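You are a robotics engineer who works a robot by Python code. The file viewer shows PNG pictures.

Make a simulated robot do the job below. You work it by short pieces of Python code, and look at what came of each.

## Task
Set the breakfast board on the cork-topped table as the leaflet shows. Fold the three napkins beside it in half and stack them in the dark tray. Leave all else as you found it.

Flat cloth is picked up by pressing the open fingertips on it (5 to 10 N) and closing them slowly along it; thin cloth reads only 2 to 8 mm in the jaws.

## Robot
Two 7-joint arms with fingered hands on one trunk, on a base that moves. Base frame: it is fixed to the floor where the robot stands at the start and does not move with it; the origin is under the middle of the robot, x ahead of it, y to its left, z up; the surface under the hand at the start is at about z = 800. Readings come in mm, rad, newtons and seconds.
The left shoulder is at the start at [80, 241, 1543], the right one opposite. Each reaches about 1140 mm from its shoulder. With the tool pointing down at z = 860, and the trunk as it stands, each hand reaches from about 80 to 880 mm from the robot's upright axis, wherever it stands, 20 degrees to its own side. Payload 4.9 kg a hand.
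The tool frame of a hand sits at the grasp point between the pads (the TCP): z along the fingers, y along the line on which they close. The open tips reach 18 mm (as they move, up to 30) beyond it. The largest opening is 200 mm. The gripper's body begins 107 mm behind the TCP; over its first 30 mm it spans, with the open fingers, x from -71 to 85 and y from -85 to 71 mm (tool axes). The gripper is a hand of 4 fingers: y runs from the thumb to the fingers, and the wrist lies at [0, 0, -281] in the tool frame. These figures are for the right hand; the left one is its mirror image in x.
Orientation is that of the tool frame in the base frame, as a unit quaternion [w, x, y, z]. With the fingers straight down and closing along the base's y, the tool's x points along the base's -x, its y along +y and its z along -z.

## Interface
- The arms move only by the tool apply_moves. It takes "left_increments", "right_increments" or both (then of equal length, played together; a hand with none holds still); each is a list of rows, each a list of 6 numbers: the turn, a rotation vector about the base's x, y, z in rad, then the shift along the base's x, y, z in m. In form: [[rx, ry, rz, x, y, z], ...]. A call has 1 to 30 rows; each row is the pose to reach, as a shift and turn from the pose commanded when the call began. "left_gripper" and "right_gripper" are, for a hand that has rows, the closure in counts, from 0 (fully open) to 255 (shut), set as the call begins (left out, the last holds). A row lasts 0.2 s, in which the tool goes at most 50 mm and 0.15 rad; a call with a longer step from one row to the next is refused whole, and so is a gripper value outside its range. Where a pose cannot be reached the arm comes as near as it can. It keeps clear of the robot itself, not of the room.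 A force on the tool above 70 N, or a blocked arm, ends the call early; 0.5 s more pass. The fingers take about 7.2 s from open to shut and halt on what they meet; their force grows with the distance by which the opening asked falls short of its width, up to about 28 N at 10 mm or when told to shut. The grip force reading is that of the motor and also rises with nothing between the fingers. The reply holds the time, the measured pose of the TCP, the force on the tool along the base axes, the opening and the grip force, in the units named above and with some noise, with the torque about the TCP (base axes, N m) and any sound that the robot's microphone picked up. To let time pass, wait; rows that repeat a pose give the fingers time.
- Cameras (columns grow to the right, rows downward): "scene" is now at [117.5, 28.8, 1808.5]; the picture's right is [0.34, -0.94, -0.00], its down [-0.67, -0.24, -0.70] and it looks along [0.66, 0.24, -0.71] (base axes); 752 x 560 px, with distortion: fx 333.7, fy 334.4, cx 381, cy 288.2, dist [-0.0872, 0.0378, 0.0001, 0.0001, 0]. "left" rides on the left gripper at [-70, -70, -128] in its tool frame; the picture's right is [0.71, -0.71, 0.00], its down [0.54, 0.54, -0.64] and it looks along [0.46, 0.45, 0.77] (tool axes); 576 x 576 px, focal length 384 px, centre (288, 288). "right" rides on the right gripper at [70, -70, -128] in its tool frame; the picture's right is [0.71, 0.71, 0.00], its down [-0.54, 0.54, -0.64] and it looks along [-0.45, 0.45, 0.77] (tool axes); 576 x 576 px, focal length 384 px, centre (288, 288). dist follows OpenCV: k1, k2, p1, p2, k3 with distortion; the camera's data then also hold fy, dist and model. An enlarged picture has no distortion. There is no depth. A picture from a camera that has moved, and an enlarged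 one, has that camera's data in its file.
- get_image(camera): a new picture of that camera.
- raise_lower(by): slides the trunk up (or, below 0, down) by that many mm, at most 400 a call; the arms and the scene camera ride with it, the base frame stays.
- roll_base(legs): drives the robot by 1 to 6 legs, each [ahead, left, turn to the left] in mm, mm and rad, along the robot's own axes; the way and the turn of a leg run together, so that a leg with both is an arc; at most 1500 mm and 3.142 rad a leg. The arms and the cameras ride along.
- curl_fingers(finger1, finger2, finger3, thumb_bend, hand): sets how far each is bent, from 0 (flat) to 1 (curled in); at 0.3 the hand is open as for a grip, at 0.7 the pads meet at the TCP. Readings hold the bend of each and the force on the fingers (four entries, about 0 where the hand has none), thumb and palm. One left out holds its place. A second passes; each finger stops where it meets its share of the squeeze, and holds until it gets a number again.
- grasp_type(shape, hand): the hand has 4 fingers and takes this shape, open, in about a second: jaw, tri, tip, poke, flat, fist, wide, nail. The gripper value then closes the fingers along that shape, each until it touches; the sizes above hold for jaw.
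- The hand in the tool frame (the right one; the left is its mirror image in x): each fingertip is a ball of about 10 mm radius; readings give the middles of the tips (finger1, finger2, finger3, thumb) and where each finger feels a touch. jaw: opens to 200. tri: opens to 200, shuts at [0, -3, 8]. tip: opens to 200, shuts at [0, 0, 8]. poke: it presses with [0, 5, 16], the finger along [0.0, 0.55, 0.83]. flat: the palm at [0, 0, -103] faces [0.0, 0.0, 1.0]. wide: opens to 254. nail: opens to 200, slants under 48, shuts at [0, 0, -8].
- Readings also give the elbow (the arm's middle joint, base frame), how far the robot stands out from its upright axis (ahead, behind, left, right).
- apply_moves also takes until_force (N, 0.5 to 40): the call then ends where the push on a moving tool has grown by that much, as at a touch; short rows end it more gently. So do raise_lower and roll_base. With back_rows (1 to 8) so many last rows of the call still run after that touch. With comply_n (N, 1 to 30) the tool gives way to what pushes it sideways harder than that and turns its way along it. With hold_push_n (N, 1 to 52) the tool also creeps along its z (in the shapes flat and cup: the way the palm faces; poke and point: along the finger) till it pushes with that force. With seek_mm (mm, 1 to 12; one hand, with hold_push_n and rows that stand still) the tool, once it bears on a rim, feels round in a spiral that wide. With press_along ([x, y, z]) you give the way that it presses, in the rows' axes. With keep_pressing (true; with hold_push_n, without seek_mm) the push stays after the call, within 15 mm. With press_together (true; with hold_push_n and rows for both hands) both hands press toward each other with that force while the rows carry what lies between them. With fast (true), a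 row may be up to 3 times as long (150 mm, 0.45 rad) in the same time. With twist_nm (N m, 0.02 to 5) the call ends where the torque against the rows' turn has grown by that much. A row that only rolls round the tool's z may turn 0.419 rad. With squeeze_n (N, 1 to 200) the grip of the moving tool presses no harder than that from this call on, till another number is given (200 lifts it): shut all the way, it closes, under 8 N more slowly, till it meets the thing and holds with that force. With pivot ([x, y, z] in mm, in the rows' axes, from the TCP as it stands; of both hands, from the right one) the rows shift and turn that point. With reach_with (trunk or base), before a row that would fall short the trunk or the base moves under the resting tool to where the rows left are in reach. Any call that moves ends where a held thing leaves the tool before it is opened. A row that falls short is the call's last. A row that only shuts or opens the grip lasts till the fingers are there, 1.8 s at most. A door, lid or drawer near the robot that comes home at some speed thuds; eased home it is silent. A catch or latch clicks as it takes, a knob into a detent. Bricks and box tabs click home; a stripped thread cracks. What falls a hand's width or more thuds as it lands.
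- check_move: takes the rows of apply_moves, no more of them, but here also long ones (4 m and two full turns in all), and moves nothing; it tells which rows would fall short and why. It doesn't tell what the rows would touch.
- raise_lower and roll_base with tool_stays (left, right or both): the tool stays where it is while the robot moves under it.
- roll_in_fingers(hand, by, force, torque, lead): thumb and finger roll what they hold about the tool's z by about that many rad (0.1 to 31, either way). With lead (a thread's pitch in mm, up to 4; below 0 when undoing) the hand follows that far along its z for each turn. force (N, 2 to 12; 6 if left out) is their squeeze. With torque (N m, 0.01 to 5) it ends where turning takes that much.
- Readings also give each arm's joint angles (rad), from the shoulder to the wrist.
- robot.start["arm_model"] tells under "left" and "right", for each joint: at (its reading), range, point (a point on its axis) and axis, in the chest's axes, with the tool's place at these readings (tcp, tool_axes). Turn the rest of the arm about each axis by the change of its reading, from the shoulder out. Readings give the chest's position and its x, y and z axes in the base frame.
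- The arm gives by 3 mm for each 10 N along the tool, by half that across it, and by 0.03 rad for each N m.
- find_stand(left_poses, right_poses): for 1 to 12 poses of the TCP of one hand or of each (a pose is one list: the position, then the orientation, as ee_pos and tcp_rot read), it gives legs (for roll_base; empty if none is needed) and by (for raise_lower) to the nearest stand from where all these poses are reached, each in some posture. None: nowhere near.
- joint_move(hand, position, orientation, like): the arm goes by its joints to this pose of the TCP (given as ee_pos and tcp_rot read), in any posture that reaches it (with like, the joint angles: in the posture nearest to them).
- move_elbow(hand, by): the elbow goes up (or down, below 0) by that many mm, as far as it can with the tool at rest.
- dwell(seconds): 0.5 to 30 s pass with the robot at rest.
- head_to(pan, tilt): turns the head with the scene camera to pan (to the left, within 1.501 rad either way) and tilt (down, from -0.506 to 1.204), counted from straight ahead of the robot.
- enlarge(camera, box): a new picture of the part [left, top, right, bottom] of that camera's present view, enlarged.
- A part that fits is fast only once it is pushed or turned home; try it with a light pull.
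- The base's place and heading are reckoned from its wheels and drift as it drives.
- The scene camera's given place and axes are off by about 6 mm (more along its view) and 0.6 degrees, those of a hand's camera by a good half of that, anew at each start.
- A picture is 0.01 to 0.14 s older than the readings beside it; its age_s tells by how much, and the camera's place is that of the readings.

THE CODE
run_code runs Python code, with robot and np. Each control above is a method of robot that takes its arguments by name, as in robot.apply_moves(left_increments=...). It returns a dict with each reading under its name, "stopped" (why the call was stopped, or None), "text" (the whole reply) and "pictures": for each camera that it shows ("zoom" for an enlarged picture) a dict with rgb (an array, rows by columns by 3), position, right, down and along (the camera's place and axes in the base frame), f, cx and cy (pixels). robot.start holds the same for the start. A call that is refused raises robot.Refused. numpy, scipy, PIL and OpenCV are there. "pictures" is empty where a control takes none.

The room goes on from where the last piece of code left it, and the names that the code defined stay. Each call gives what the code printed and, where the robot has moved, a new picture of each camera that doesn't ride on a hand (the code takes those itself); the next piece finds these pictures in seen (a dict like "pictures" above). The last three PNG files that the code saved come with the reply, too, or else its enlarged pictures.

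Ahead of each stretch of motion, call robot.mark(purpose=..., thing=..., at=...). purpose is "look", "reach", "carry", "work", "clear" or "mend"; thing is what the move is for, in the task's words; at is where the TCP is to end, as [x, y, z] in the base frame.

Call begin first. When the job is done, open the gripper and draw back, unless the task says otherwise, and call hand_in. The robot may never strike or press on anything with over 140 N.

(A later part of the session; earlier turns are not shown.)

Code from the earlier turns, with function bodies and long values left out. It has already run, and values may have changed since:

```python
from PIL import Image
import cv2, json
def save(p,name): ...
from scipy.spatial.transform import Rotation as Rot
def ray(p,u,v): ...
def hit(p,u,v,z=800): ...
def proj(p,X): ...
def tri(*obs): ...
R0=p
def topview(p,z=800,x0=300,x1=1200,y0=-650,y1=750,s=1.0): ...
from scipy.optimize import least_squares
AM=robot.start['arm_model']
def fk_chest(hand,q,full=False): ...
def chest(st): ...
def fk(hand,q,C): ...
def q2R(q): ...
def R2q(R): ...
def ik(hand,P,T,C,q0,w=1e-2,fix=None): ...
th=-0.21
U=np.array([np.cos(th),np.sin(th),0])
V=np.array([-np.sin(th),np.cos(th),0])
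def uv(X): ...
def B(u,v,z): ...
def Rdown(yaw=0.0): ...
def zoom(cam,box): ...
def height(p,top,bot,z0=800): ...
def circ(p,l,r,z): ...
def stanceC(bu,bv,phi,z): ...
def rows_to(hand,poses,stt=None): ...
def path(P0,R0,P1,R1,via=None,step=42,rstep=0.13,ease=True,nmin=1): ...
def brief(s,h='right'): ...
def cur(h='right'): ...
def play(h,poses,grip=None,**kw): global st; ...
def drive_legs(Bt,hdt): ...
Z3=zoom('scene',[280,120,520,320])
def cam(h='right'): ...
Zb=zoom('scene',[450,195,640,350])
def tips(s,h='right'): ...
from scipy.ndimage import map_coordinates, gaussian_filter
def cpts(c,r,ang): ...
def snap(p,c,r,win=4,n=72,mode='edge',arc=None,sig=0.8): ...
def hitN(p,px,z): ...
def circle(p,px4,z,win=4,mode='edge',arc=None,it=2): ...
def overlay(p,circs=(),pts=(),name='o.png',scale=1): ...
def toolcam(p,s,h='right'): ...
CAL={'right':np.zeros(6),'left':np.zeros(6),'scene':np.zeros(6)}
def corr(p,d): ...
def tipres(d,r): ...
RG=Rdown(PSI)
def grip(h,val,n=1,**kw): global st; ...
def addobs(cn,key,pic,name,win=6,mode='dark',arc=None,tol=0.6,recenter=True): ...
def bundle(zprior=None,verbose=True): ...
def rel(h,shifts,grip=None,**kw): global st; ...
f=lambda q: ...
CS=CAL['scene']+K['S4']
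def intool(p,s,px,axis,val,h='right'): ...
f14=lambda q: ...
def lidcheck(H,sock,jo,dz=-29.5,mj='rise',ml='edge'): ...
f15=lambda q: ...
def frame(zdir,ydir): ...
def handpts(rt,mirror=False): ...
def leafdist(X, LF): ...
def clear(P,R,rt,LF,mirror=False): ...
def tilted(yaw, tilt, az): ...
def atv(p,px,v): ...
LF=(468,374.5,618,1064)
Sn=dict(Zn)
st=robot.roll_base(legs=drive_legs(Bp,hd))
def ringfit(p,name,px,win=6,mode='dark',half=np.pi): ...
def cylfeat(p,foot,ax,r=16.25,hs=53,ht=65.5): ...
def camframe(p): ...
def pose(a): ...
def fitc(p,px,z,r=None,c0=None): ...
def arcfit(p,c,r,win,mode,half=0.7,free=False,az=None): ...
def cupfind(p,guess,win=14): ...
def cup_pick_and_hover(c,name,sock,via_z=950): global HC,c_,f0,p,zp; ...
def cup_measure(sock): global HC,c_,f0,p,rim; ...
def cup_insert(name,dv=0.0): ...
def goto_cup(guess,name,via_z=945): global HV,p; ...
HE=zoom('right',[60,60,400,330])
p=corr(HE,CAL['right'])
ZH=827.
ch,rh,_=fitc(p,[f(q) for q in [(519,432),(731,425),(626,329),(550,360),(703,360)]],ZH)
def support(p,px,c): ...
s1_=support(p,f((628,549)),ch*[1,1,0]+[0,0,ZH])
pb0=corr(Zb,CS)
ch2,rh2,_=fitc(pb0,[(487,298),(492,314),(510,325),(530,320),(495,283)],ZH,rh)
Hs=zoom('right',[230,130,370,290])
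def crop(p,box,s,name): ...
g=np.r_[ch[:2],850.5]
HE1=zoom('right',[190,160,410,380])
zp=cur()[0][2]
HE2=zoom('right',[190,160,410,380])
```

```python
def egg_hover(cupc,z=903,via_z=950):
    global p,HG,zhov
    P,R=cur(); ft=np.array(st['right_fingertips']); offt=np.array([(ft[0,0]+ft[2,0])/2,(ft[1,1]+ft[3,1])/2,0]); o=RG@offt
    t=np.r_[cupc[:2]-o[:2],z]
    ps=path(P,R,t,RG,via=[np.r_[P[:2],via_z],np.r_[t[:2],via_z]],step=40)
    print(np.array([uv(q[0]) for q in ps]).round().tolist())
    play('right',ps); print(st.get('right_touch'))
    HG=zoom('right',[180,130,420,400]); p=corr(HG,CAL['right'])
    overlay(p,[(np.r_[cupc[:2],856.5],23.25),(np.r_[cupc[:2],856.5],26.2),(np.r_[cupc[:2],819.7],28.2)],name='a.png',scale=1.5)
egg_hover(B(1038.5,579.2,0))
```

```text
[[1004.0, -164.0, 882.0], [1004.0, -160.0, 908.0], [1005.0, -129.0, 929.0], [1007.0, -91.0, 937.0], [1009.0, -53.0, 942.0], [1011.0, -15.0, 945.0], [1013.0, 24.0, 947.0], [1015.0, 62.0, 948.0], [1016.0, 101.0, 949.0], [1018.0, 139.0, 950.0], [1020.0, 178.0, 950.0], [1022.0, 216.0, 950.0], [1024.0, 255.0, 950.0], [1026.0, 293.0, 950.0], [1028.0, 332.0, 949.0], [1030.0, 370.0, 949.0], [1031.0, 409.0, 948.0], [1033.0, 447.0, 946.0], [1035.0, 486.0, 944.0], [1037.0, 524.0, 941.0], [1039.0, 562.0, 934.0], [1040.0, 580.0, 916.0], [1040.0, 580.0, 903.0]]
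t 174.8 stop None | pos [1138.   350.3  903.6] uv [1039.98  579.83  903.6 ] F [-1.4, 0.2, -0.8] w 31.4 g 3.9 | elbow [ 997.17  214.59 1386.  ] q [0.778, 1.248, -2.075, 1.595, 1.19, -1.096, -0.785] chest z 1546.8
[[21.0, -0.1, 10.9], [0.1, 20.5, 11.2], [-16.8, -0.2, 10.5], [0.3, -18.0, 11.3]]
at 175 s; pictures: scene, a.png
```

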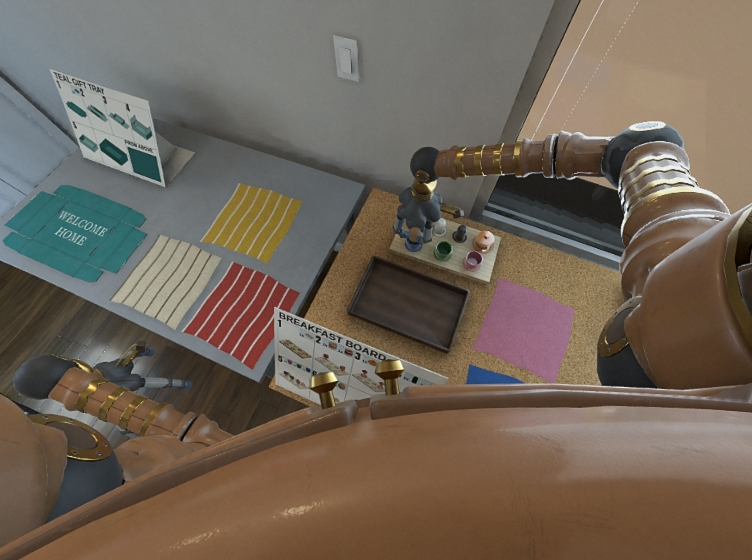

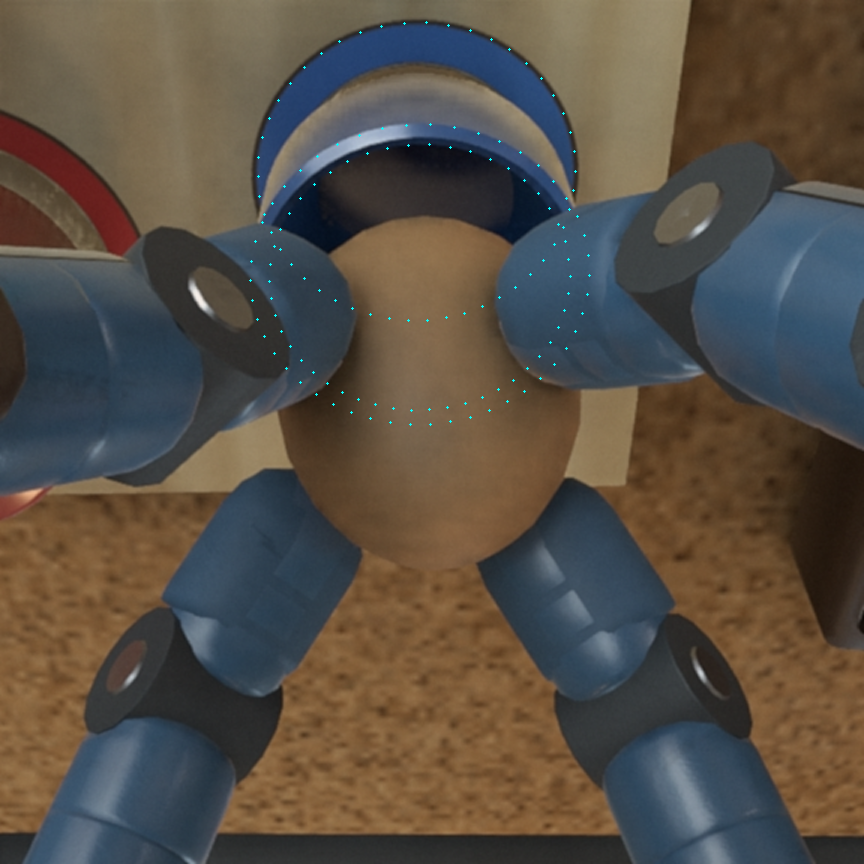

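```python
def egg_centre(p,guess):
    # lower half of the egg is close to a ball of 21.6 mm radius; fit its near outline
    c=guess.copy(); im=p
    for w in (14,5):
        o=p['position']; d=c-o; D=np.linalg.norm(d); d/=D
        cc=proj(p,c)[0]; rp=p['f']*22.0/D
        ang=np.linspace(-np.pi/2-0.5,-np.pi/2+0.5,21); pts=[]
        img=gaussian_filter(p['rgb'].astype(float),(0.8,0.8,0)); s=np.arange(-w,w+.01,.25)
        for a in ang:
            n=np.array([np.cos(a),np.sin(a)]); q=cc+n*(rp+s[:,None])
            pr=map_coordinates(img[...,0],[q[:,1],q[:,0]],order=1); k=np.argmin(np.gradient(pr)); pts.append(q[k])
        def r_(a):
            cc_=np.r_[a,c[2]]; out=[]
            for q in pts:
                o,dr=ray(p,*q); w_=cc_-o; out.append(np.linalg.norm(w_-(w_@dr)*dr)-22.0)
            return out
        s_=least_squares(r_,c[:2],loss='cauchy',f_scale=0.3); c=np.r_[s_.x,c[2]]
    print('egg',uv(c),np.median(abs(s_.fun)).round(2)); return c
P,R=cur(); ec=egg_centre(p,P+B(-1.9,-0.7,827-zp))
print('sides',circ(p,f15((282,385)),f15((581,385)),ec[2]+3))
cc=arcfit(p,B(1038.5,579.2,856.5),23.25,6,'rise',half=0.7)
```

```text
egg [1038.05  580.45  879.4 ] 0.07
sides (array([1037.21,  579.86,  882.4 ]), np.float64(41.7))
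[1038.42  578.03  856.5 ] 23.25 0.106 40
at 175 s; pictures: none, as the robot has not moved
```

```python
dx,dy,_=B(0.7,-1.3,0)
rel('right',[[dx,dy,-k] for k in (4,9,14,18,21,23,25,27,29,31,33)],until_force=5)
print(st['right_fingertips'],st.get('right_touch'),st['right_finger forces'])
save(zoom('right',[180,130,420,400]),'a.png'); save(zoom('scene',[385,205,445,265]),'b.png')
```

```text
t 177.2 stop stopped in row 10 (right hand): the force on the tool changed by as much as was asked; the commanded pose now lies on the row's line, as far along as the tool got | pos [1137.9  349.7  877.7] uv [1040.    579.22  877.7 ] F [-1.0, 1.6, 1.1] w 31.1 g 4.5 | elbow [ 990.83  220.39 1369.  ] q [0.77, 1.208, -2.087, 1.543, 1.171, -1.073, -0.808] chest z 1546.8
[[28.3, -0.6, 8.2], [1.0, 27.6, 8.2], [-24.5, 0.4, 7.6], [-0.5, -24.8, 9.1]] [[21.3, -1.2, 10.9], [0.4, 20.6, 13.0], [-17.0, 0.2, 10.0], [0.1, -18.4, 10.6]] [4.6, 5.7, 3.1, 0.1, 3.7, 0.0]
at 177 s; pictures: scene, a.png, b.png
```

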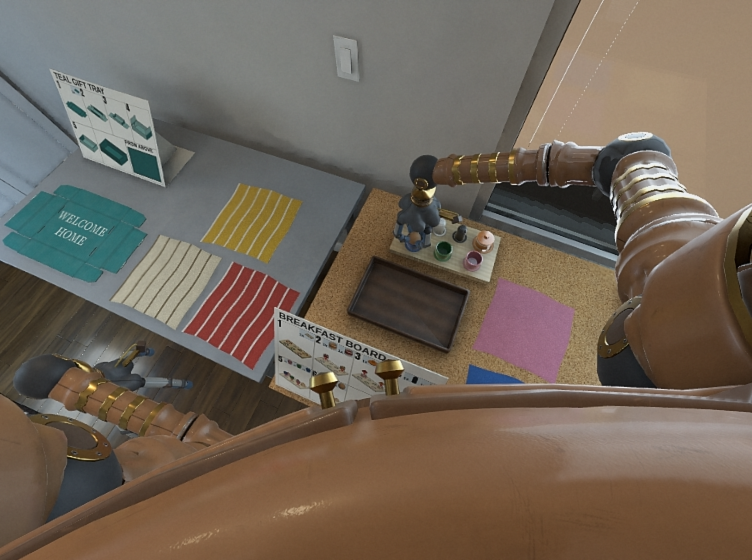

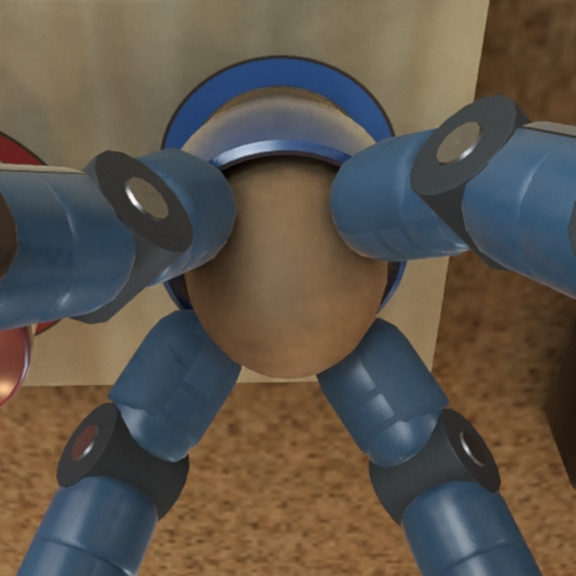

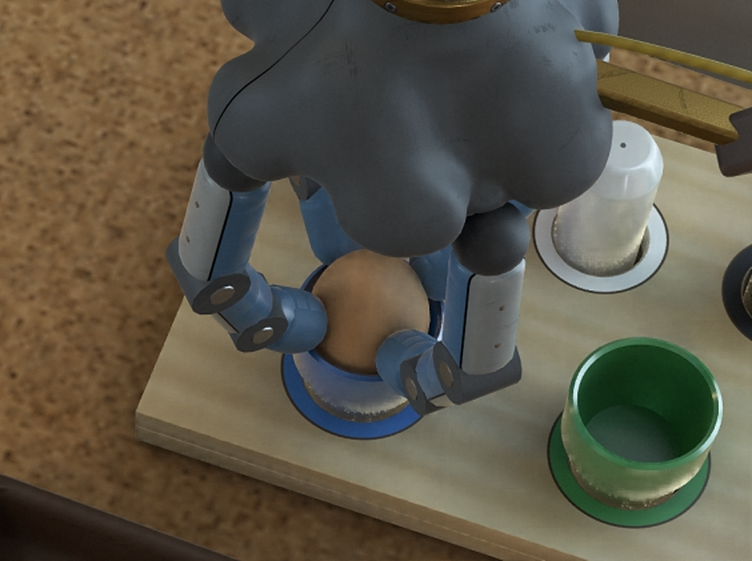

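```python
def egg_release_and_goto(guess):
    global p,HE,chn
    robot.mark(purpose='clear',thing='egg',at=(cur()[0]+[0,0,60]).tolist())
    grip('right',182)
    save(zoom('right',[180,130,420,400]),'b.png')
    hv=guess*[1,1,0]+[0,0,912]
    robot.mark(purpose='reach',thing='egg',at=[hv[0],hv[1],850])
    P,R=cur(); ps=path(P,R,hv,RG,via=[np.r_[P[:2],960],np.r_[hv[:2],945]],step=45)
    t=robot.check_move(right_increments=rows_to('right',ps+[(hv-[0,0,62],RG)]))['text']; print(t[:300]); assert t.startswith('every')
    play('right',ps)
    HE=zoom('right',[210,110,390,290]); p=corr(HE,CAL['right'])
    chn=arcfit(p,np.r_[guess[:2],827],22.5,16,'rise',half=1.3)
    overlay(p,[(chn,22.5)],name='a.png',scale=1.2)
egg_release_and_goto(ch+B(69.8,-0.3,0))
```

```text
t 178.6 stop None | pos [1137.9  348.8  876.9] uv [1040.19  578.34  876.9 ] F [-0.6, 1.6, -0.1] w 57.7 g 0.1 | elbow [ 991.03  219.41 1369.  ] q [0.77, 1.208, -2.087, 1.541, 1.169, -1.072, -0.806] chest z 1546.8
[[39.0, 0.0, 7.0], [-0.1, 38.5, 8.1], [-37.4, 0.0, 7.8], [-0.1, -37.6, 8.6]] [0.1, 0.0, 0.0, 0.0, 0.0, 0.0]
every row is in reach
right fingertips at the last pose, as now bent (base frame): [[983.0, -406.0, 843.0], [994.0, -353.0, 842.0], [1047.0, -364.0, 842.0], [1036.0, -417.0, 842.0]]
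t 183.7 stop None | pos [1015.9 -385.2  912.4] uv [1073.88 -164.96  912.4 ] F [-0.1, 0.6, -1.2] w 57.7 g 0.0 | elbow [ 758.06 -141.07 1466.  ] q [1.805, 1.447, -2.292, 1.278, 1.663, -0.845, -2.295] chest z 1548.1
[1073.37 -165.97  827.  ] 22.5 0.063 40
at 184 s; pictures: scene, b.png, a.png
```

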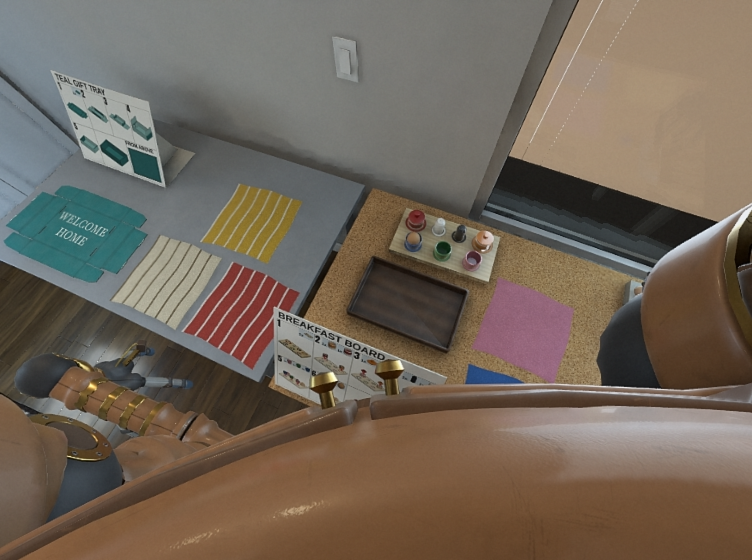

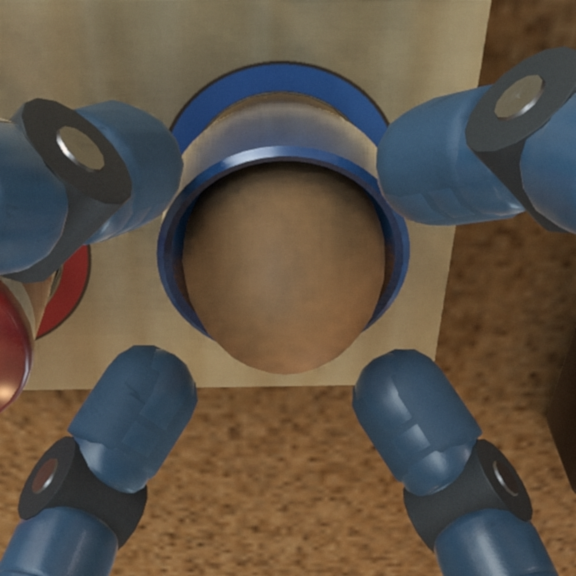

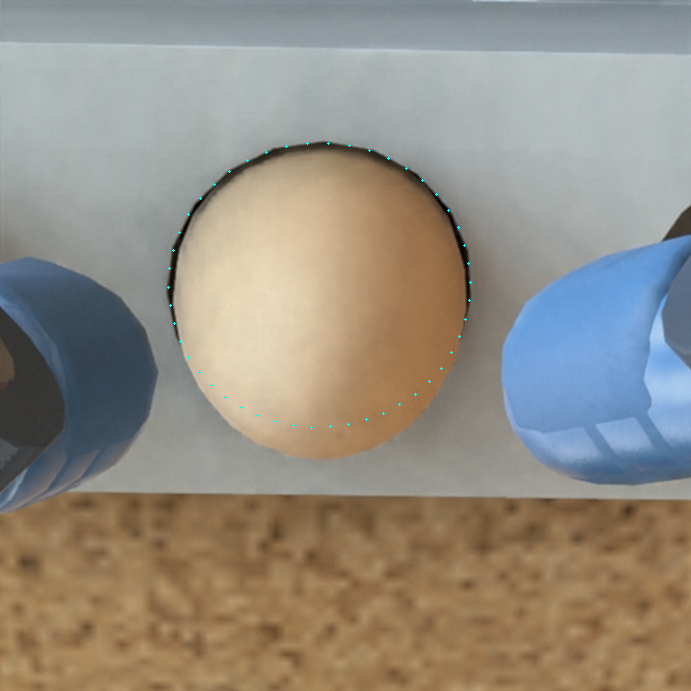

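```python
def egg_pick(chn):
    global zp
    g=np.r_[(chn+B(-0.8,0,0))[:2],850.5]
    play('right',path(*cur(),g,RG,via=[g+[0,0,45]],step=22))
    grip('right',255,squeeze_n=5); T=np.array(st['right_touch'],float); print(T); zp=cur()[0][2]
    assert T.shape==(4,3) and 17<np.hypot(T[:,0],T[:,1]).mean()<22
def egg_measure(cupc):
    global ec,cc
    P,R=cur(); ft=np.array(st['right_fingertips']); o=R@np.array([(ft[0,0]+ft[2,0])/2,(ft[1,1]+ft[3,1])/2,0]); print('by fingertips',uv(P+o))
    ec=egg_centre(p,P+o*[1,1,0]+[0,0,827-zp])
    cr=arcfit(p,np.r_[cupc[:2],819.7],28.3,8,'dark',half=1.5)
    cc=arcfit(p,np.r_[cupc[:2],856.5],23.25,6,'rise',half=0.7)
    overlay(p,[(cc,23.25),(cr,28.3),(ec,21.5)],name='a.png',scale=1.4)
egg_pick(chn)
gc=B(1040.6,479.2,0); robot.mark(purpose='carry',thing='egg',at=[gc[0],gc[1],877])
egg_hover(gc,via_z=960); egg_measure(gc)
```

```text
t 185.1 stop None | pos [1014.4 -385.4  850.4] uv [1072.46 -165.47  850.4 ] F [0.8, 0.6, -0.4] w 57.7 g 0.0 | elbow [ 768.42 -122.51 1415.  ] q [1.766, 1.333, -2.304, 1.131, 1.66, -0.81, -2.358] chest z 1546.8
t 186.8 stop None | pos [1014.4 -385.6  850.6] uv [1072.5  -165.67  850.6 ] F [0.9, 0.4, -0.4] w 34.4 g 4.6 | elbow [ 768.63 -123.48 1415.  ] q [1.766, 1.335, -2.306, 1.133, 1.658, -0.808, -2.356] chest z 1546.7
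[[28.3, -0.2, 8.2], [0.0, 27.0, 8.0], [-24.4, -0.3, 8.3], [0.2, -26.7, 8.6]] [3.6, 3.6, 3.3, 0.0, 3.7, 0.0]
[[ 20.   -1.3   9.7]
 [  0.1  18.9   9.8]
 [-18.    0.5  10.1]
 [  0.1 -19.4  10.6]]
[[1072.0, -166.0, 864.0], [1072.0, -165.0, 891.0], [1072.0, -147.0, 925.0], [1070.0, -112.0, 941.0], [1068.0, -74.0, 948.0], [1066.0, -35.0, 953.0], [1065.0, 3.0, 956.0], [1063.0, 42.0, 958.0], [1061.0, 81.0, 959.0], [1059.0, 120.0, 960.0], [1057.0, 159.0, 960.0], [1055.0, 198.0, 960.0], [1054.0, 237.0, 960.0], [1052.0, 276.0, 959.0], [1050.0, 314.0, 958.0], [1048.0, 353.0, 956.0], [1046.0, 392.0, 954.0], [1044.0, 431.0, 949.0], [1043.0, 468.0, 939.0], [1042.0, 480.0, 917.0], [1042.0, 480.0, 903.0]]
t 191.5 stop None | pos [1118.3  253.3  903.1] uv [1040.93  480.86  903.1 ] F [0.4, 0.0, -0.9] w 34.8 g 5.4 | elbow [ 983.74  128.9  1400.  ] q [0.979, 1.288, -2.159, 1.728, 1.147, -1.068, -0.834] chest z 1546.6
[[19.6, -0.8, 10.0], [0.1, 19.0, 10.1], [-17.8, -0.8, 10.6], [0.8, -19.5, 10.9]]
by fingertips [1040.15  480.29  903.1 ]
egg [1040.78  481.68  879.5 ] 0.06
[1040.49  479.21  819.7 ] 28.3 0.045 40
[1040.66  478.28  856.5 ] 23.25 0.096 40
at 191 s; pictures: scene, a.png
```

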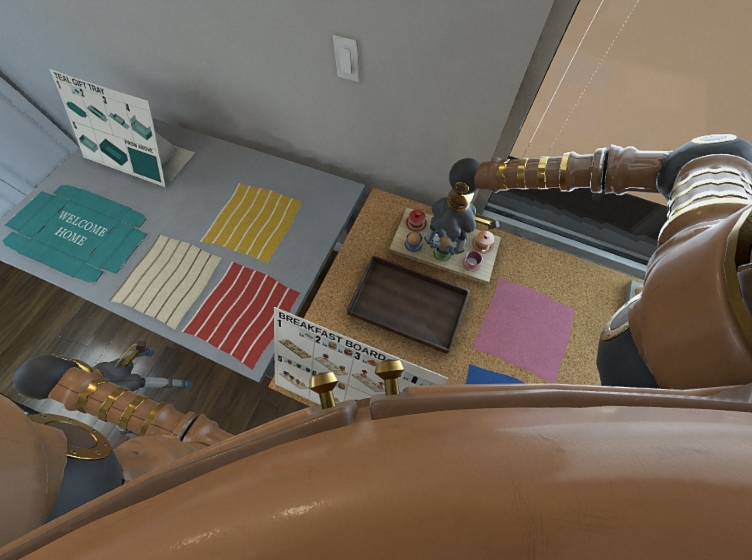

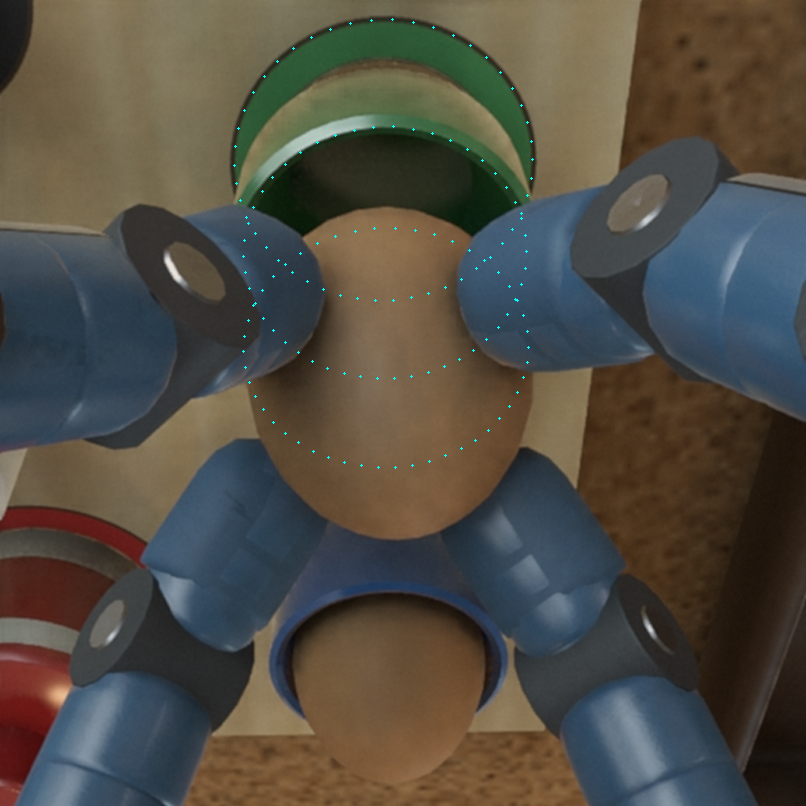

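```python
def egg_insert(du,dv):
    dx,dy,_=B(du,dv,0)
    rel('right',[[dx,dy,-k] for k in (4,9,14,18,21,23,25,27,29,31,33)],until_force=5)
    assert cur()[0][2]<880
egg_insert(0.1,-1.8)
egg_release_and_goto(chn+B(69.6,-0.5,0))
```

```text
t 194.0 stop stopped in row 10 (right hand): the force on the tool changed by as much as was asked; the commanded pose now lies on the row's line, as far along as the tool got | pos [1119.   251.8  877.2] uv [1041.93  479.53  877.2 ] F [0.3, -0.3, -0.1] w 34.8 g 5.1 | elbow [ 978.58  133.94 1383.  ] q [0.972, 1.25, -2.176, 1.677, 1.124, -1.044, -0.852] chest z 1546.5
t 195.9 stop None | pos [1119.3  250.5  876.3] uv [1042.49  478.33  876.3 ] F [0.3, 0.0, 0.5] w 58.1 g 0.1 | elbow [ 977.6   133.73 1383.  ] q [0.974, 1.248, -2.176, 1.674, 1.124, -1.042, -0.855] chest z 1546.6
[[38.2, -1.6, 8.0], [-1.0, 38.1, 8.1], [-39.0, -0.3, 8.1], [-0.3, -37.5, 8.8]] [0.0, 0.1, 0.0, 0.0, 0.1, 0.0]
every row is in reach
right fingertips at the last pose, as now bent (base frame): [[1051.0, -423.0, 842.0], [1063.0, -369.0, 842.0], [1115.0, -380.0, 842.0], [1103.0, -433.0, 842.0]]
t 200.5 stop None | pos [1083.2 -400.9  912.5] uv [1142.97 -166.29  912.5 ] F [-0.2, 0.3, -1.4] w 58.1 g 0.0 | elbow [ 806.5  -109.28 1436.  ] q [1.679, 1.375, -2.197, 1.044, 1.721, -0.932, -2.402] chest z 1546.4
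[1143.52 -167.02  827.  ] 22.5 0.067 40
at 201 s; pictures: scene, b.png, a.png
```

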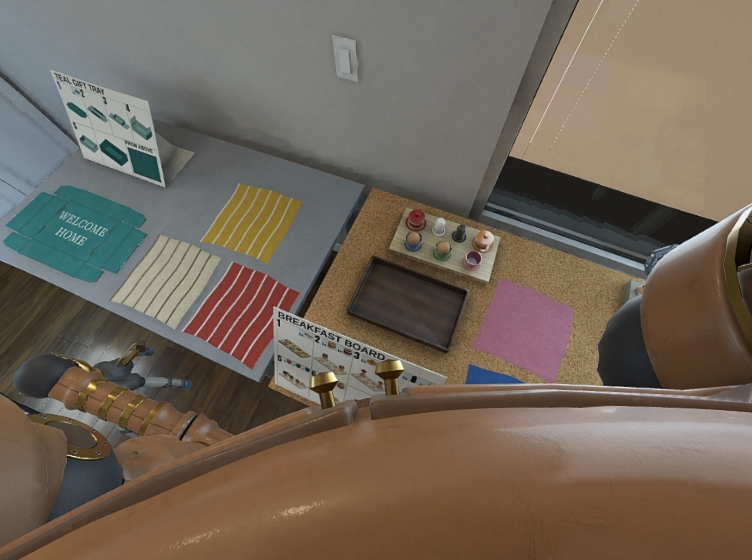

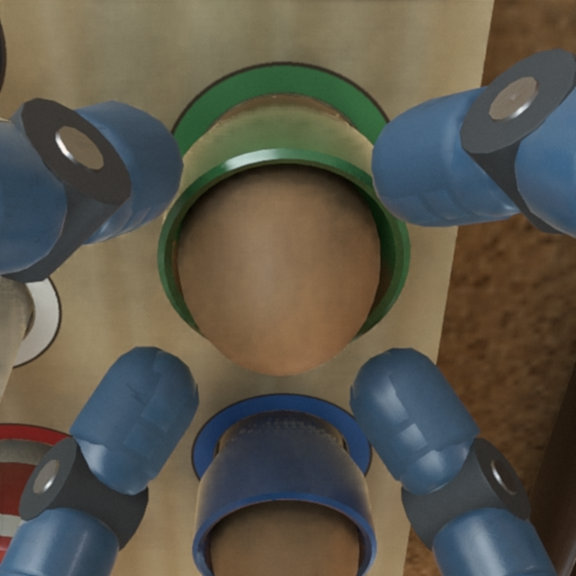

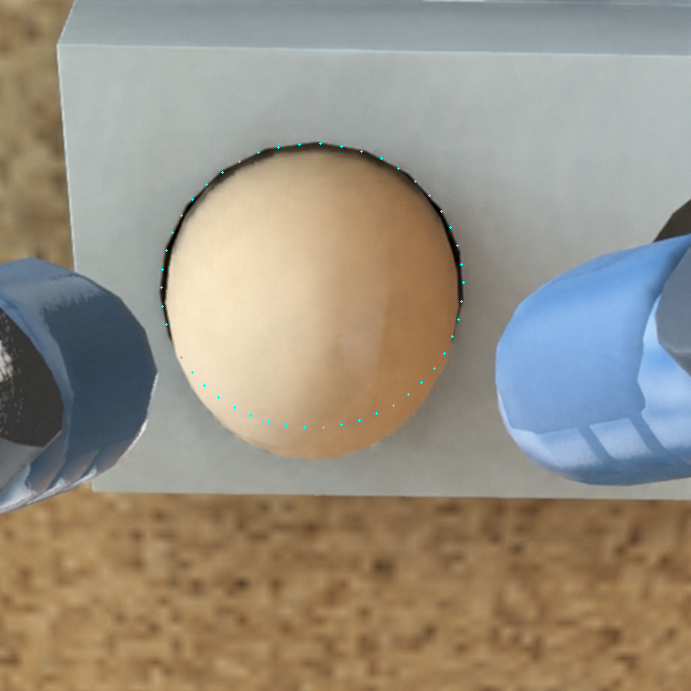

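```python
egg_pick(chn)
pc=B(1042.6,378.6,0); robot.mark(purpose='carry',thing='egg',at=[pc[0],pc[1],877])
egg_hover(pc,via_z=955); egg_measure(pc)
```

```text
t 201.9 stop None | pos [1082.8 -401.8  850.1] uv [1142.77 -167.25  850.1 ] F [0.9, 0.2, -0.7] w 58.1 g 0.1 | elbow [ 821.62  -79.47 1383.  ] q [1.616, 1.251, -2.185, 0.848, 1.731, -0.902, -2.499] chest z 1546.5
t 203.6 stop None | pos [1083.  -401.8  850.6] uv [1142.97 -167.21  850.6 ] F [1.0, -0.2, 0.6] w 34.0 g 3.6 | elbow [ 821.62  -79.47 1384.  ] q [1.616, 1.253, -2.187, 0.852, 1.73, -0.901, -2.498] chest z 1546.5
[[26.6, 0.3, 7.8], [0.0, 25.3, 8.6], [-26.1, 0.1, 7.5], [-0.3, -28.0, 8.2]] [4.2, 2.7, 4.2, 0.0, 3.9, 0.1]
[[ 20.    0.4  10.9]
 [  0.1  18.2  10.4]
 [-19.1   0.5  11.5]
 [ -0.2 -19.8  11.1]]
[[1143.0, -167.0, 864.0], [1143.0, -166.0, 890.0], [1140.0, -150.0, 923.0], [1133.0, -116.0, 938.0], [1127.0, -79.0, 945.0], [1120.0, -42.0, 950.0], [1113.0, -5.0, 952.0], [1106.0, 32.0, 954.0], [1099.0, 70.0, 955.0], [1092.0, 107.0, 955.0], [1085.0, 144.0, 955.0], [1078.0, 182.0, 954.0], [1072.0, 219.0, 954.0], [1065.0, 256.0, 952.0], [1058.0, 293.0, 950.0], [1051.0, 330.0, 946.0], [1044.0, 367.0, 937.0], [1042.0, 380.0, 916.0], [1042.0, 380.0, 903.0]]
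t 207.8 stop None | pos [1097.5  154.8  903.2] uv [1041.12  380.18  903.2 ] F [0.0, 1.4, -1.0] w 33.7 g 5.2 | elbow [ 949.7    43.94 1415.  ] q [1.19, 1.328, -2.229, 1.819, 1.11, -1.023, -0.934] chest z 1546.5
[[19.3, 0.7, 11.0], [0.6, 17.8, 10.0], [-19.0, 0.6, 11.0], [-0.9, -18.9, 9.5]]
by fingertips [1041.37  379.65  903.2 ]
egg [1041.45  381.15  879.6 ] 0.06
[1042.3   379.08  819.7 ] 28.3 0.078 40
[1042.72  377.71  856.5 ] 23.25 0.063 40
at 208 s; pictures: scene, a.png
```

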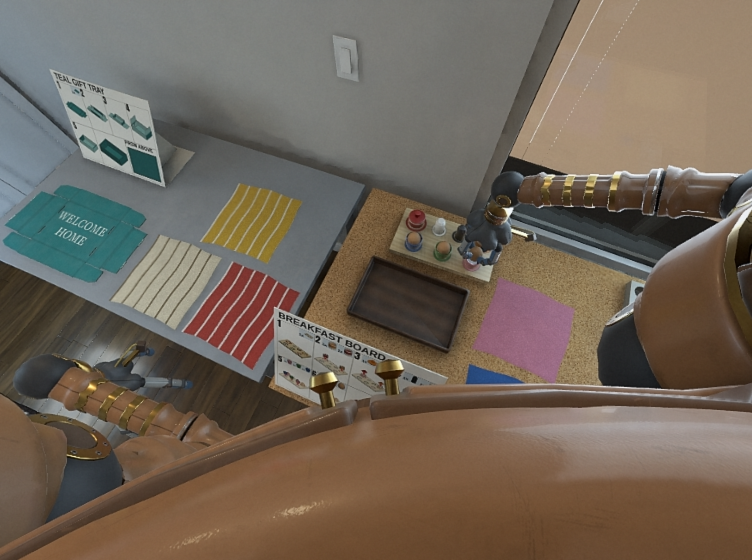

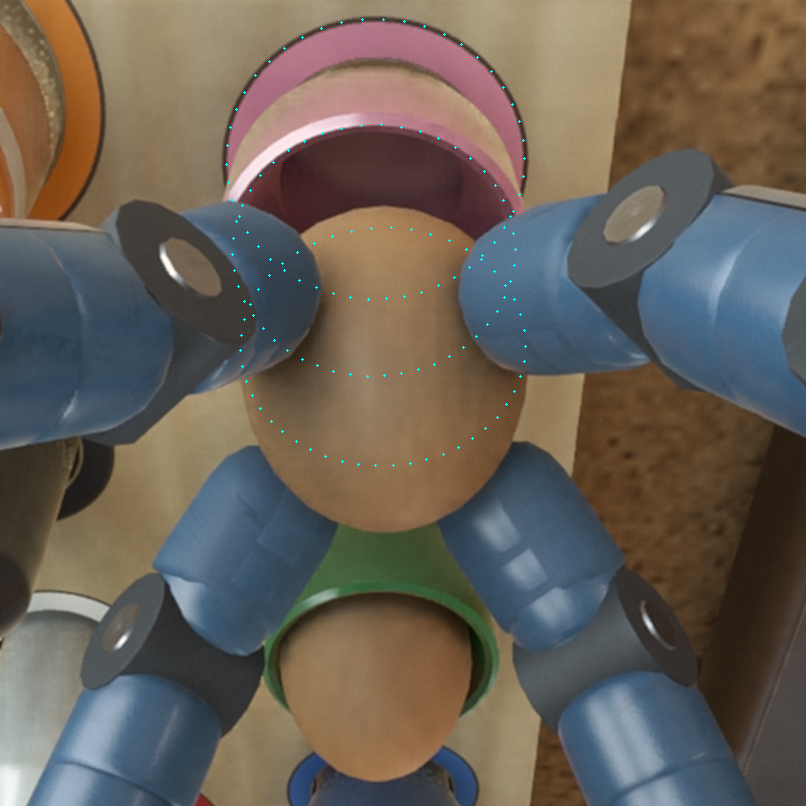

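```python
egg_insert(1.0,-1.9)
robot.mark(purpose='clear',thing='egg',at=(cur()[0]+[0,0,60]).tolist())
grip('right',182)
save(cam(),'b.png')
Zt=zoom('scene',[335,235,595,395]); save(Zt,'a.png')
save(Sn,'c.png')
```

```text
t 210.3 stop stopped in row 10 (right hand): the force on the tool changed by as much as was asked; the commanded pose now lies on the row's line, as far along as the tool got | pos [1098.8  152.5  877.5] uv [1042.87  378.21  877.5 ] F [0.4, 1.3, -1.5] w 34.0 g 5.4 | elbow [ 948.25   50.79 1401.  ] q [1.176, 1.295, -2.255, 1.763, 1.093, -0.99, -0.948] chest z 1547.5
t 212.3 stop None | pos [1097.6  152.6  877.5] uv [1041.68  378.05  877.5 ] F [-0.2, 1.2, -1.6] w 57.0 g 0.1 | elbow [ 947.48   49.6  1401.  ] q [1.178, 1.295, -2.255, 1.766, 1.089, -0.99, -0.946] chest z 1547.6
[[39.1, -0.2, 8.4], [0.6, 38.0, 8.5], [-39.3, 0.2, 7.9], [-0.5, -38.1, 7.7]] [0.0, 0.0, 0.1, 0.0, 0.0, 0.0]
at 212 s; pictures: scene, b.png, a.png, c.png
```

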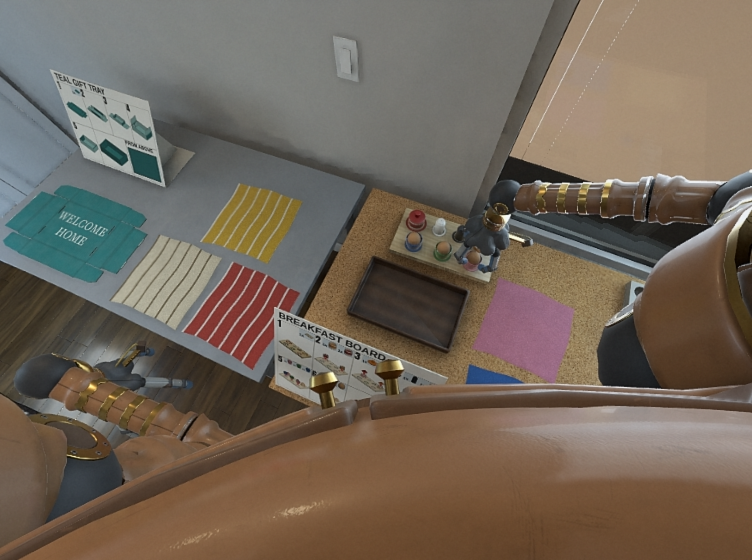

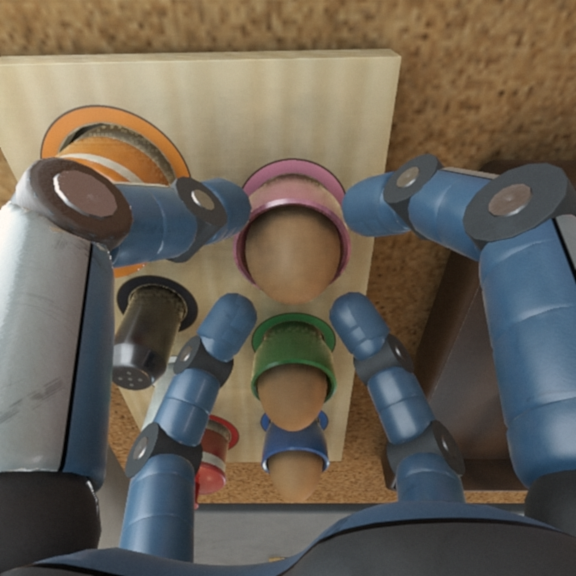

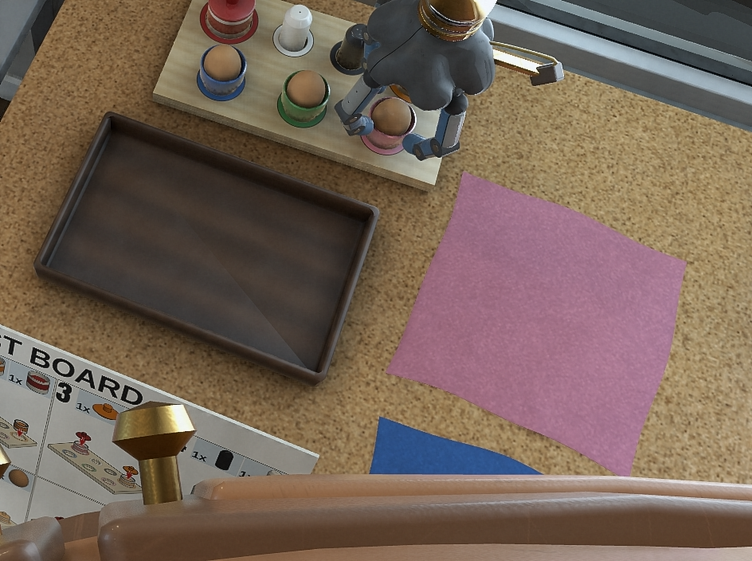

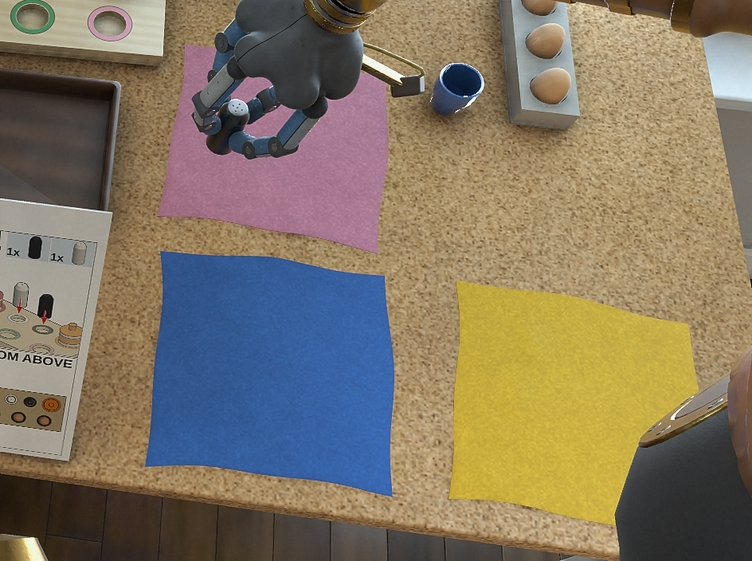

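```python
pt=corr(Zt,CS); pn=corr(Sn,CS)
print('ring check',uv(hit(pt,221,83,819.7)),uv(hit(pt,302,110,819.7)))
for z in (820,825,830,835): print(z,[uv(hit(pt,*q,z))[:2].round().tolist() for q in [(107,111),(381,209),(321,382),(33,267)]])
print('inner floor corners',[uv(hit(pt,*q,803))[:2].round().tolist() for q in [(117,131),(368,223),(315,369),(50,263)]])
print('pink',[uv(hit(pt,*q,800))[:2].round().tolist() for q in [(463,171),(686,262),(629,476),(387,373)]])
print('pink',[uv(hit(pn,*q,800))[:2].round().tolist() for q in [(185,44),(378,253),(159,215)]])
print('blue',[uv(hit(pn,*q,800))[:2].round().tolist() for q in [(161,251),(384,276),(392,495),(145,466)]])
print('yellow',[uv(hit(pn,*q,800))[:2].round().tolist() for q in [(457,280),(689,324),(449,499)]])
print('tray from stand 2',[(z,uv(hit(pn,121,80,z))[:2].round().tolist()) for z in (820,825,830,835)])
p0=corr(R0,CAL['right']); print('tray wall',height(p0,(318,432),(311,414),799), height(p0,(189,479),(194,457),799))
def topview2(p,u0,u1,v0,v1,z=800,s=2.0):
    us=np.arange(u1,u0,-1/s); vs=np.arange(v1,v0,-1/s); Vv,Uu=np.meshgrid(vs,us)
    X=Uu.reshape(-1,1)*U+Vv.reshape(-1,1)*V+[0,0,z]; w=proj(p,X).astype(np.float32)
    return cv2.remap(p['rgb'],w[:,0].reshape(Uu.shape),w[:,1].reshape(Uu.shape),cv2.INTER_CUBIC)
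Image.fromarray(topview2(corr(Z3,CS),440,1080,-320,340,s=1.6)).save('a.png')
```

```text
ring check [1035.66  577.51  819.7 ] [1035.79  477.01  819.7 ]
820 [[951.0, 689.0], [947.0, 357.0], [736.0, 363.0], [742.0, 692.0]]
825 [[948.0, 688.0], [945.0, 358.0], [734.0, 363.0], [740.0, 690.0]]
830 [[946.0, 687.0], [942.0, 358.0], [733.0, 364.0], [739.0, 689.0]]
835 [[943.0, 686.0], [940.0, 359.0], [731.0, 364.0], [738.0, 688.0]]
inner floor corners [[939.0, 672.0], [934.0, 364.0], [751.0, 371.0], [758.0, 680.0]]
pink [[1038.0, 279.0], [1019.0, 22.0], [764.0, 42.0], [776.0, 298.0]]
pink [[1042.0, 280.0], [764.0, 40.0], [781.0, 297.0]]
blue [[732.0, 292.0], [734.0, 34.0], [474.0, 34.0], [471.0, 293.0]]
yellow [[740.0, -49.0], [718.0, -305.0], [478.0, -24.0]]
tray from stand 2 [(820, [957.0, 359.0]), (825, [953.0, 359.0]), (830, [949.0, 360.0]), (835, [945.0, 360.0])]
tray wall (np.float64(824.0), array([746.32, 369.71, 799.  ])) (np.float64(830.5), array([946.16, 371.01, 799.  ]))
at 212 s; pictures: a.png
```

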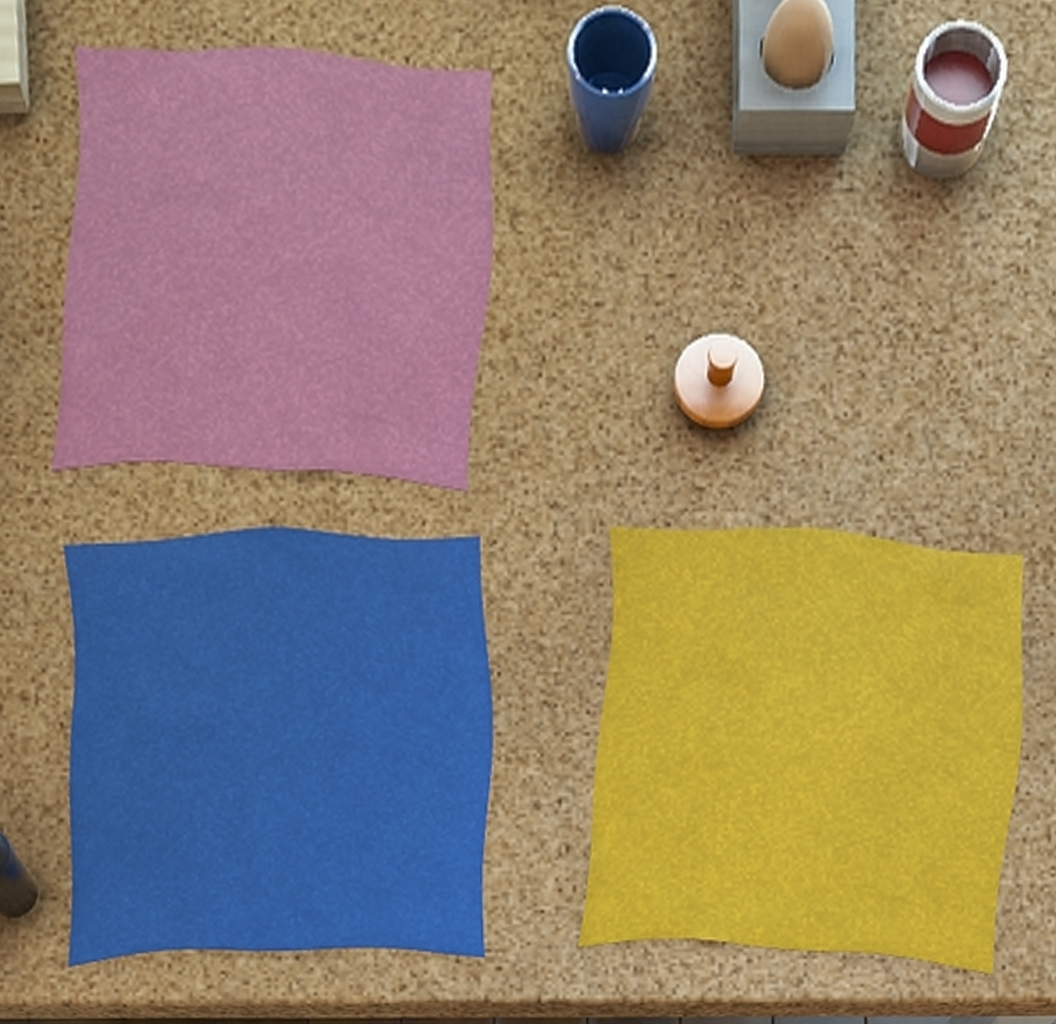

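```python
GAM=np.radians(-14); SP=210
def pair(cu,cv,z,az=0.0,pitch=0.0,sp=None,gam=None):
    """poses of both hands: midpoint, napkin azimuth az, wrists leaning to +u by pitch"""
    sp=SP if sp is None else sp; gam=GAM if gam is None else gam
    vdir=B(-np.sin(az),np.cos(az),0); M=B(cu,cv,z)
    R=Rot.from_rotvec(vdir*pitch).as_matrix()@Rdown(th+az+gam+np.pi/2)
    return {'left':(M+vdir*sp/2,R),'right':(M-vdir*sp/2,R)}
def segdist_leaf(a,b,LF): 
    X=a+np.linspace(0,1,25)[:,None]*(b-a); return leafdist(X,LF).min()
def armclear(pts,LF): return min(segdist_leaf(pts[1],pts[3],LF)-75,segdist_leaf(pts[3],pts[5],LF)-55)
def ik_swivel(hand,P,T,C,q0,ez):
    rg=np.array(AM[hand]['range']); 
    def f_(q):
        p_,t_,pts=fk(hand,q,C)
        return np.r_[(p_-P)/100,Rot.from_matrix(t_@T.T).as_rotvec()*3,0.02*(pts[3][2]-ez)/100,1e-3*(q-q0)]
    s=least_squares(f_,np.clip(q0,rg[:,0]+.06,rg[:,1]-.06),bounds=(rg[:,0]+.05,rg[:,1]-.05)); p_,t_,pts=fk(hand,s.x,C); return s.x,np.linalg.norm(p_-P),pts
KEY=dict(pink=(902,160,821,-0.07,0),pinkup=(850,200,955,-0.05,0),blue=(603,164,821,0,0),blueup=(640,150,955,0,0),yellow=(607,-167,821,-0.09,0),yelup=(640,-120,955,-0.09,0),tray0=(750,525,950,-0.02,0.1),tray1=(895,525,835,-0.02,0.3))
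for (bu,bv,phi) in [(270,260,0),(250,270,0.1),(240,230,0.15)]:
    C=stanceC(bu,bv,phi,1546); print((bu,bv,phi))
    for k,a in KEY.items():
        ps=pair(*a); o=[]
        for h,q0 in [('left',[0.6,1.1,-2.0,1.6,1.1,-1.1,2.0]),('right',[0.9,1.1,-2.0,1.6,1.1,-1.1,-1.6])]:
            q,e,pts=ik_swivel(h,*ps[h],C,np.array(q0),1330); o.append(f"{q} e{e:.0f} cl{armclear(pts,LF):.0f} el{uv(pts[3]).round()}")
        print(' ',k,*o)
```

```text
(270, 260, 0)
  pink [-1.06  1.1   2.03  1.21 -1.23 -1.02  2.46] e0 cl193 el[ 573.  179. 1329.] [ 0.71  1.11 -2.11  1.43  1.12 -1.03 -1.86] e0 cl369 el[ 670. -208. 1330.]
  pinkup [-1.31  1.09  1.86  1.71 -1.05 -1.39  2.32] e0 cl211 el[ 489.  134. 1330.] [ 0.86  1.09 -1.92  1.83  1.02 -1.39 -1.73] e0 cl344 el[ 635. -250. 1330.]
  blue [ 1.32 -1.1  -0.75  1.92 -0.76 -1.1   2.39] e0 cl58 el[ 281.  121. 1317.] [ 1.18  1.   -2.52  2.06  0.56 -1.22 -1.53] e0 cl263 el[ 508. -304. 1278.]
  blueup [ 1.24 -1.1  -1.02  2.12 -0.88 -1.42  2.48] e0 cl155 el[ 258.  121. 1325.] [ 1.22  1.13 -2.3   2.3   0.76 -1.41 -1.58] e0 cl317 el[ 513. -338. 1330.]
  yellow [ 1.35 -1.1  -1.09  1.29 -1.07 -1.02  2.95] e18 cl324 el[ 301.  112. 1327.] [ 1.82  1.18 -2.38  1.84  0.86 -1.   -2.39] e0 cl582 el[ 279. -377. 1346.]
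  yelup [ 1.26 -1.1  -1.34  1.59 -1.05 -1.37  2.95] e8 cl347 el[ 267.  113. 1335.] [ 1.82  1.25 -2.2   2.14  0.93 -1.27 -2.27] e0 cl568 el[ 280. -393. 1381.]
  tray0 [ 0.98  1.65 -2.52  1.69  2.12 -0.68  2.95] e44 cl208 el[ 617.  861. 1551.] [ 0.11  1.08 -1.8   1.58  1.18 -1.37 -1.32] e0 cl174 el[ 742.   18. 1330.]
  tray1 [ 0.51  1.28 -2.52  0.83  2.24 -1.05  2.95] e21 cl248 el[ 727.  685. 1390.] [-0.46  1.01 -1.38  0.19  1.47 -1.3  -2.28] e1 cl198 el[ 674.  227. 1316.]
(250, 270, 0.1)
  pink [-1.04  1.1   1.97  1.01 -1.33 -1.01  2.59] e0 cl178 el[ 565.  224. 1329.] [ 0.85  1.11 -2.11  1.44  1.11 -1.03 -1.88] e0 cl369 el[ 663. -203. 1330.]
  pinkup [-1.32  1.08  1.78  1.57 -1.08 -1.39  2.4 ] e0 cl204 el[ 476.  164. 1330.] [ 1.    1.1  -1.93  1.85  1.01 -1.39 -1.76] e0 cl344 el[ 626. -245. 1330.]
  blue [ 1.32 -1.1  -0.82  1.83 -0.84 -1.08  2.41] e0 cl58 el[ 277.  131. 1319.] [ 1.47  0.94 -2.52  2.07  0.52 -1.27 -1.69] e0 cl263 el[ 446. -292. 1257.]
  blueup [ 1.25 -1.1  -1.1   2.02 -0.94 -1.41  2.5 ] e0 cl155 el[ 256.  129. 1327.] [ 1.39  1.13 -2.31  2.31  0.75 -1.41 -1.64] e0 cl317 el[ 490. -330. 1330.]
  yellow [ 1.36 -1.1  -1.13  1.18 -1.11 -1.    2.95] e20 cl317 el[ 301.  125. 1328.] [ 1.82  1.28 -2.46  1.82  0.93 -0.87 -2.33] e0 cl570 el[ 318. -380. 1388.]
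  yelup [ 1.27 -1.1  -1.39  1.48 -1.07 -1.36  2.95] e10 cl342 el[ 267.  122. 1337.] [ 1.82  1.41 -2.29  2.12  1.   -1.09 -2.2 ] e0 cl568 el[ 320. -399. 1448.]
  tray0 [ 0.78  1.64 -2.52  1.59  2.2  -0.7   2.95] e41 cl208 el[ 610.  847. 1547.] [ 0.25  1.08 -1.82  1.62  1.17 -1.37 -1.31] e0 cl174 el[ 745.   18. 1330.]
  tray1 [ 0.42  0.67 -0.81  0.86  0.49 -1.69  2.95] e0 cl80 el[ 581.  640. 1214.] [-0.19  1.09 -1.95  0.49  1.9  -1.19 -2.14] e0 cl228 el[ 717.  187. 1330.]
(240, 230, 0.15)
  pink [-1.01  1.1   1.96  0.97 -1.35 -1.01  2.55] e0 cl182 el[ 567.  210. 1329.] [ 0.84  1.11 -2.11  1.44  1.12 -1.03 -1.82] e0 cl369 el[ 680. -217. 1330.]
  pinkup [-1.28  1.08  1.77  1.54 -1.08 -1.39  2.35] e0 cl208 el[ 485.  143. 1330.] [ 0.98  1.1  -1.93  1.84  1.01 -1.39 -1.7 ] e0 cl344 el[ 648. -258. 1330.]
  blue [ 1.38 -1.1  -0.82  1.84 -0.83 -1.09  2.29] e0 cl58 el[ 296.   93. 1319.] [ 1.3   0.99 -2.52  2.07  0.55 -1.23 -1.49] e0 cl263 el[ 520. -310. 1272.]
  blueup [ 1.3  -1.1  -1.09  2.03 -0.94 -1.41  2.39] e0 cl155 el[ 271.   88. 1327.] [ 1.32  1.13 -2.3   2.31  0.75 -1.41 -1.52] e0 cl317 el[ 536. -345. 1330.]
  yellow [ 1.35 -1.1  -1.12  1.21 -1.15 -1.01  2.95] e13 cl341 el[ 291.   88. 1328.] [ 1.82  1.29 -2.5   1.87  0.86 -0.86 -2.19] e0 cl588 el[ 338. -417. 1391.]
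  yelup [ 1.26 -1.1  -1.38  1.49 -1.1  -1.37  2.95] e1 cl363 el[ 259.   84. 1337.] [ 1.82  1.41 -2.32  2.17  0.96 -1.09 -2.08] e0 cl568 el[ 342. -434. 1448.]
  tray0 [ 0.73  1.64 -2.52  1.53  2.18 -0.73  2.95] e35 cl203 el[ 586.  810. 1546.] [ 0.22  1.08 -1.79  1.55  1.18 -1.37 -1.31] e0 cl174 el[ 747.   18. 1330.]
  tray1 [ 0.4   0.84 -1.12  0.66  0.81 -1.54  2.95] e0 cl121 el[ 598.  629. 1264.] [-0.33  1.03 -1.56  0.19  1.65 -1.27 -2.26] e3 cl201 el[ 675.  218. 1317.]
at 212 s; pictures: none, as the robot has not moved
```

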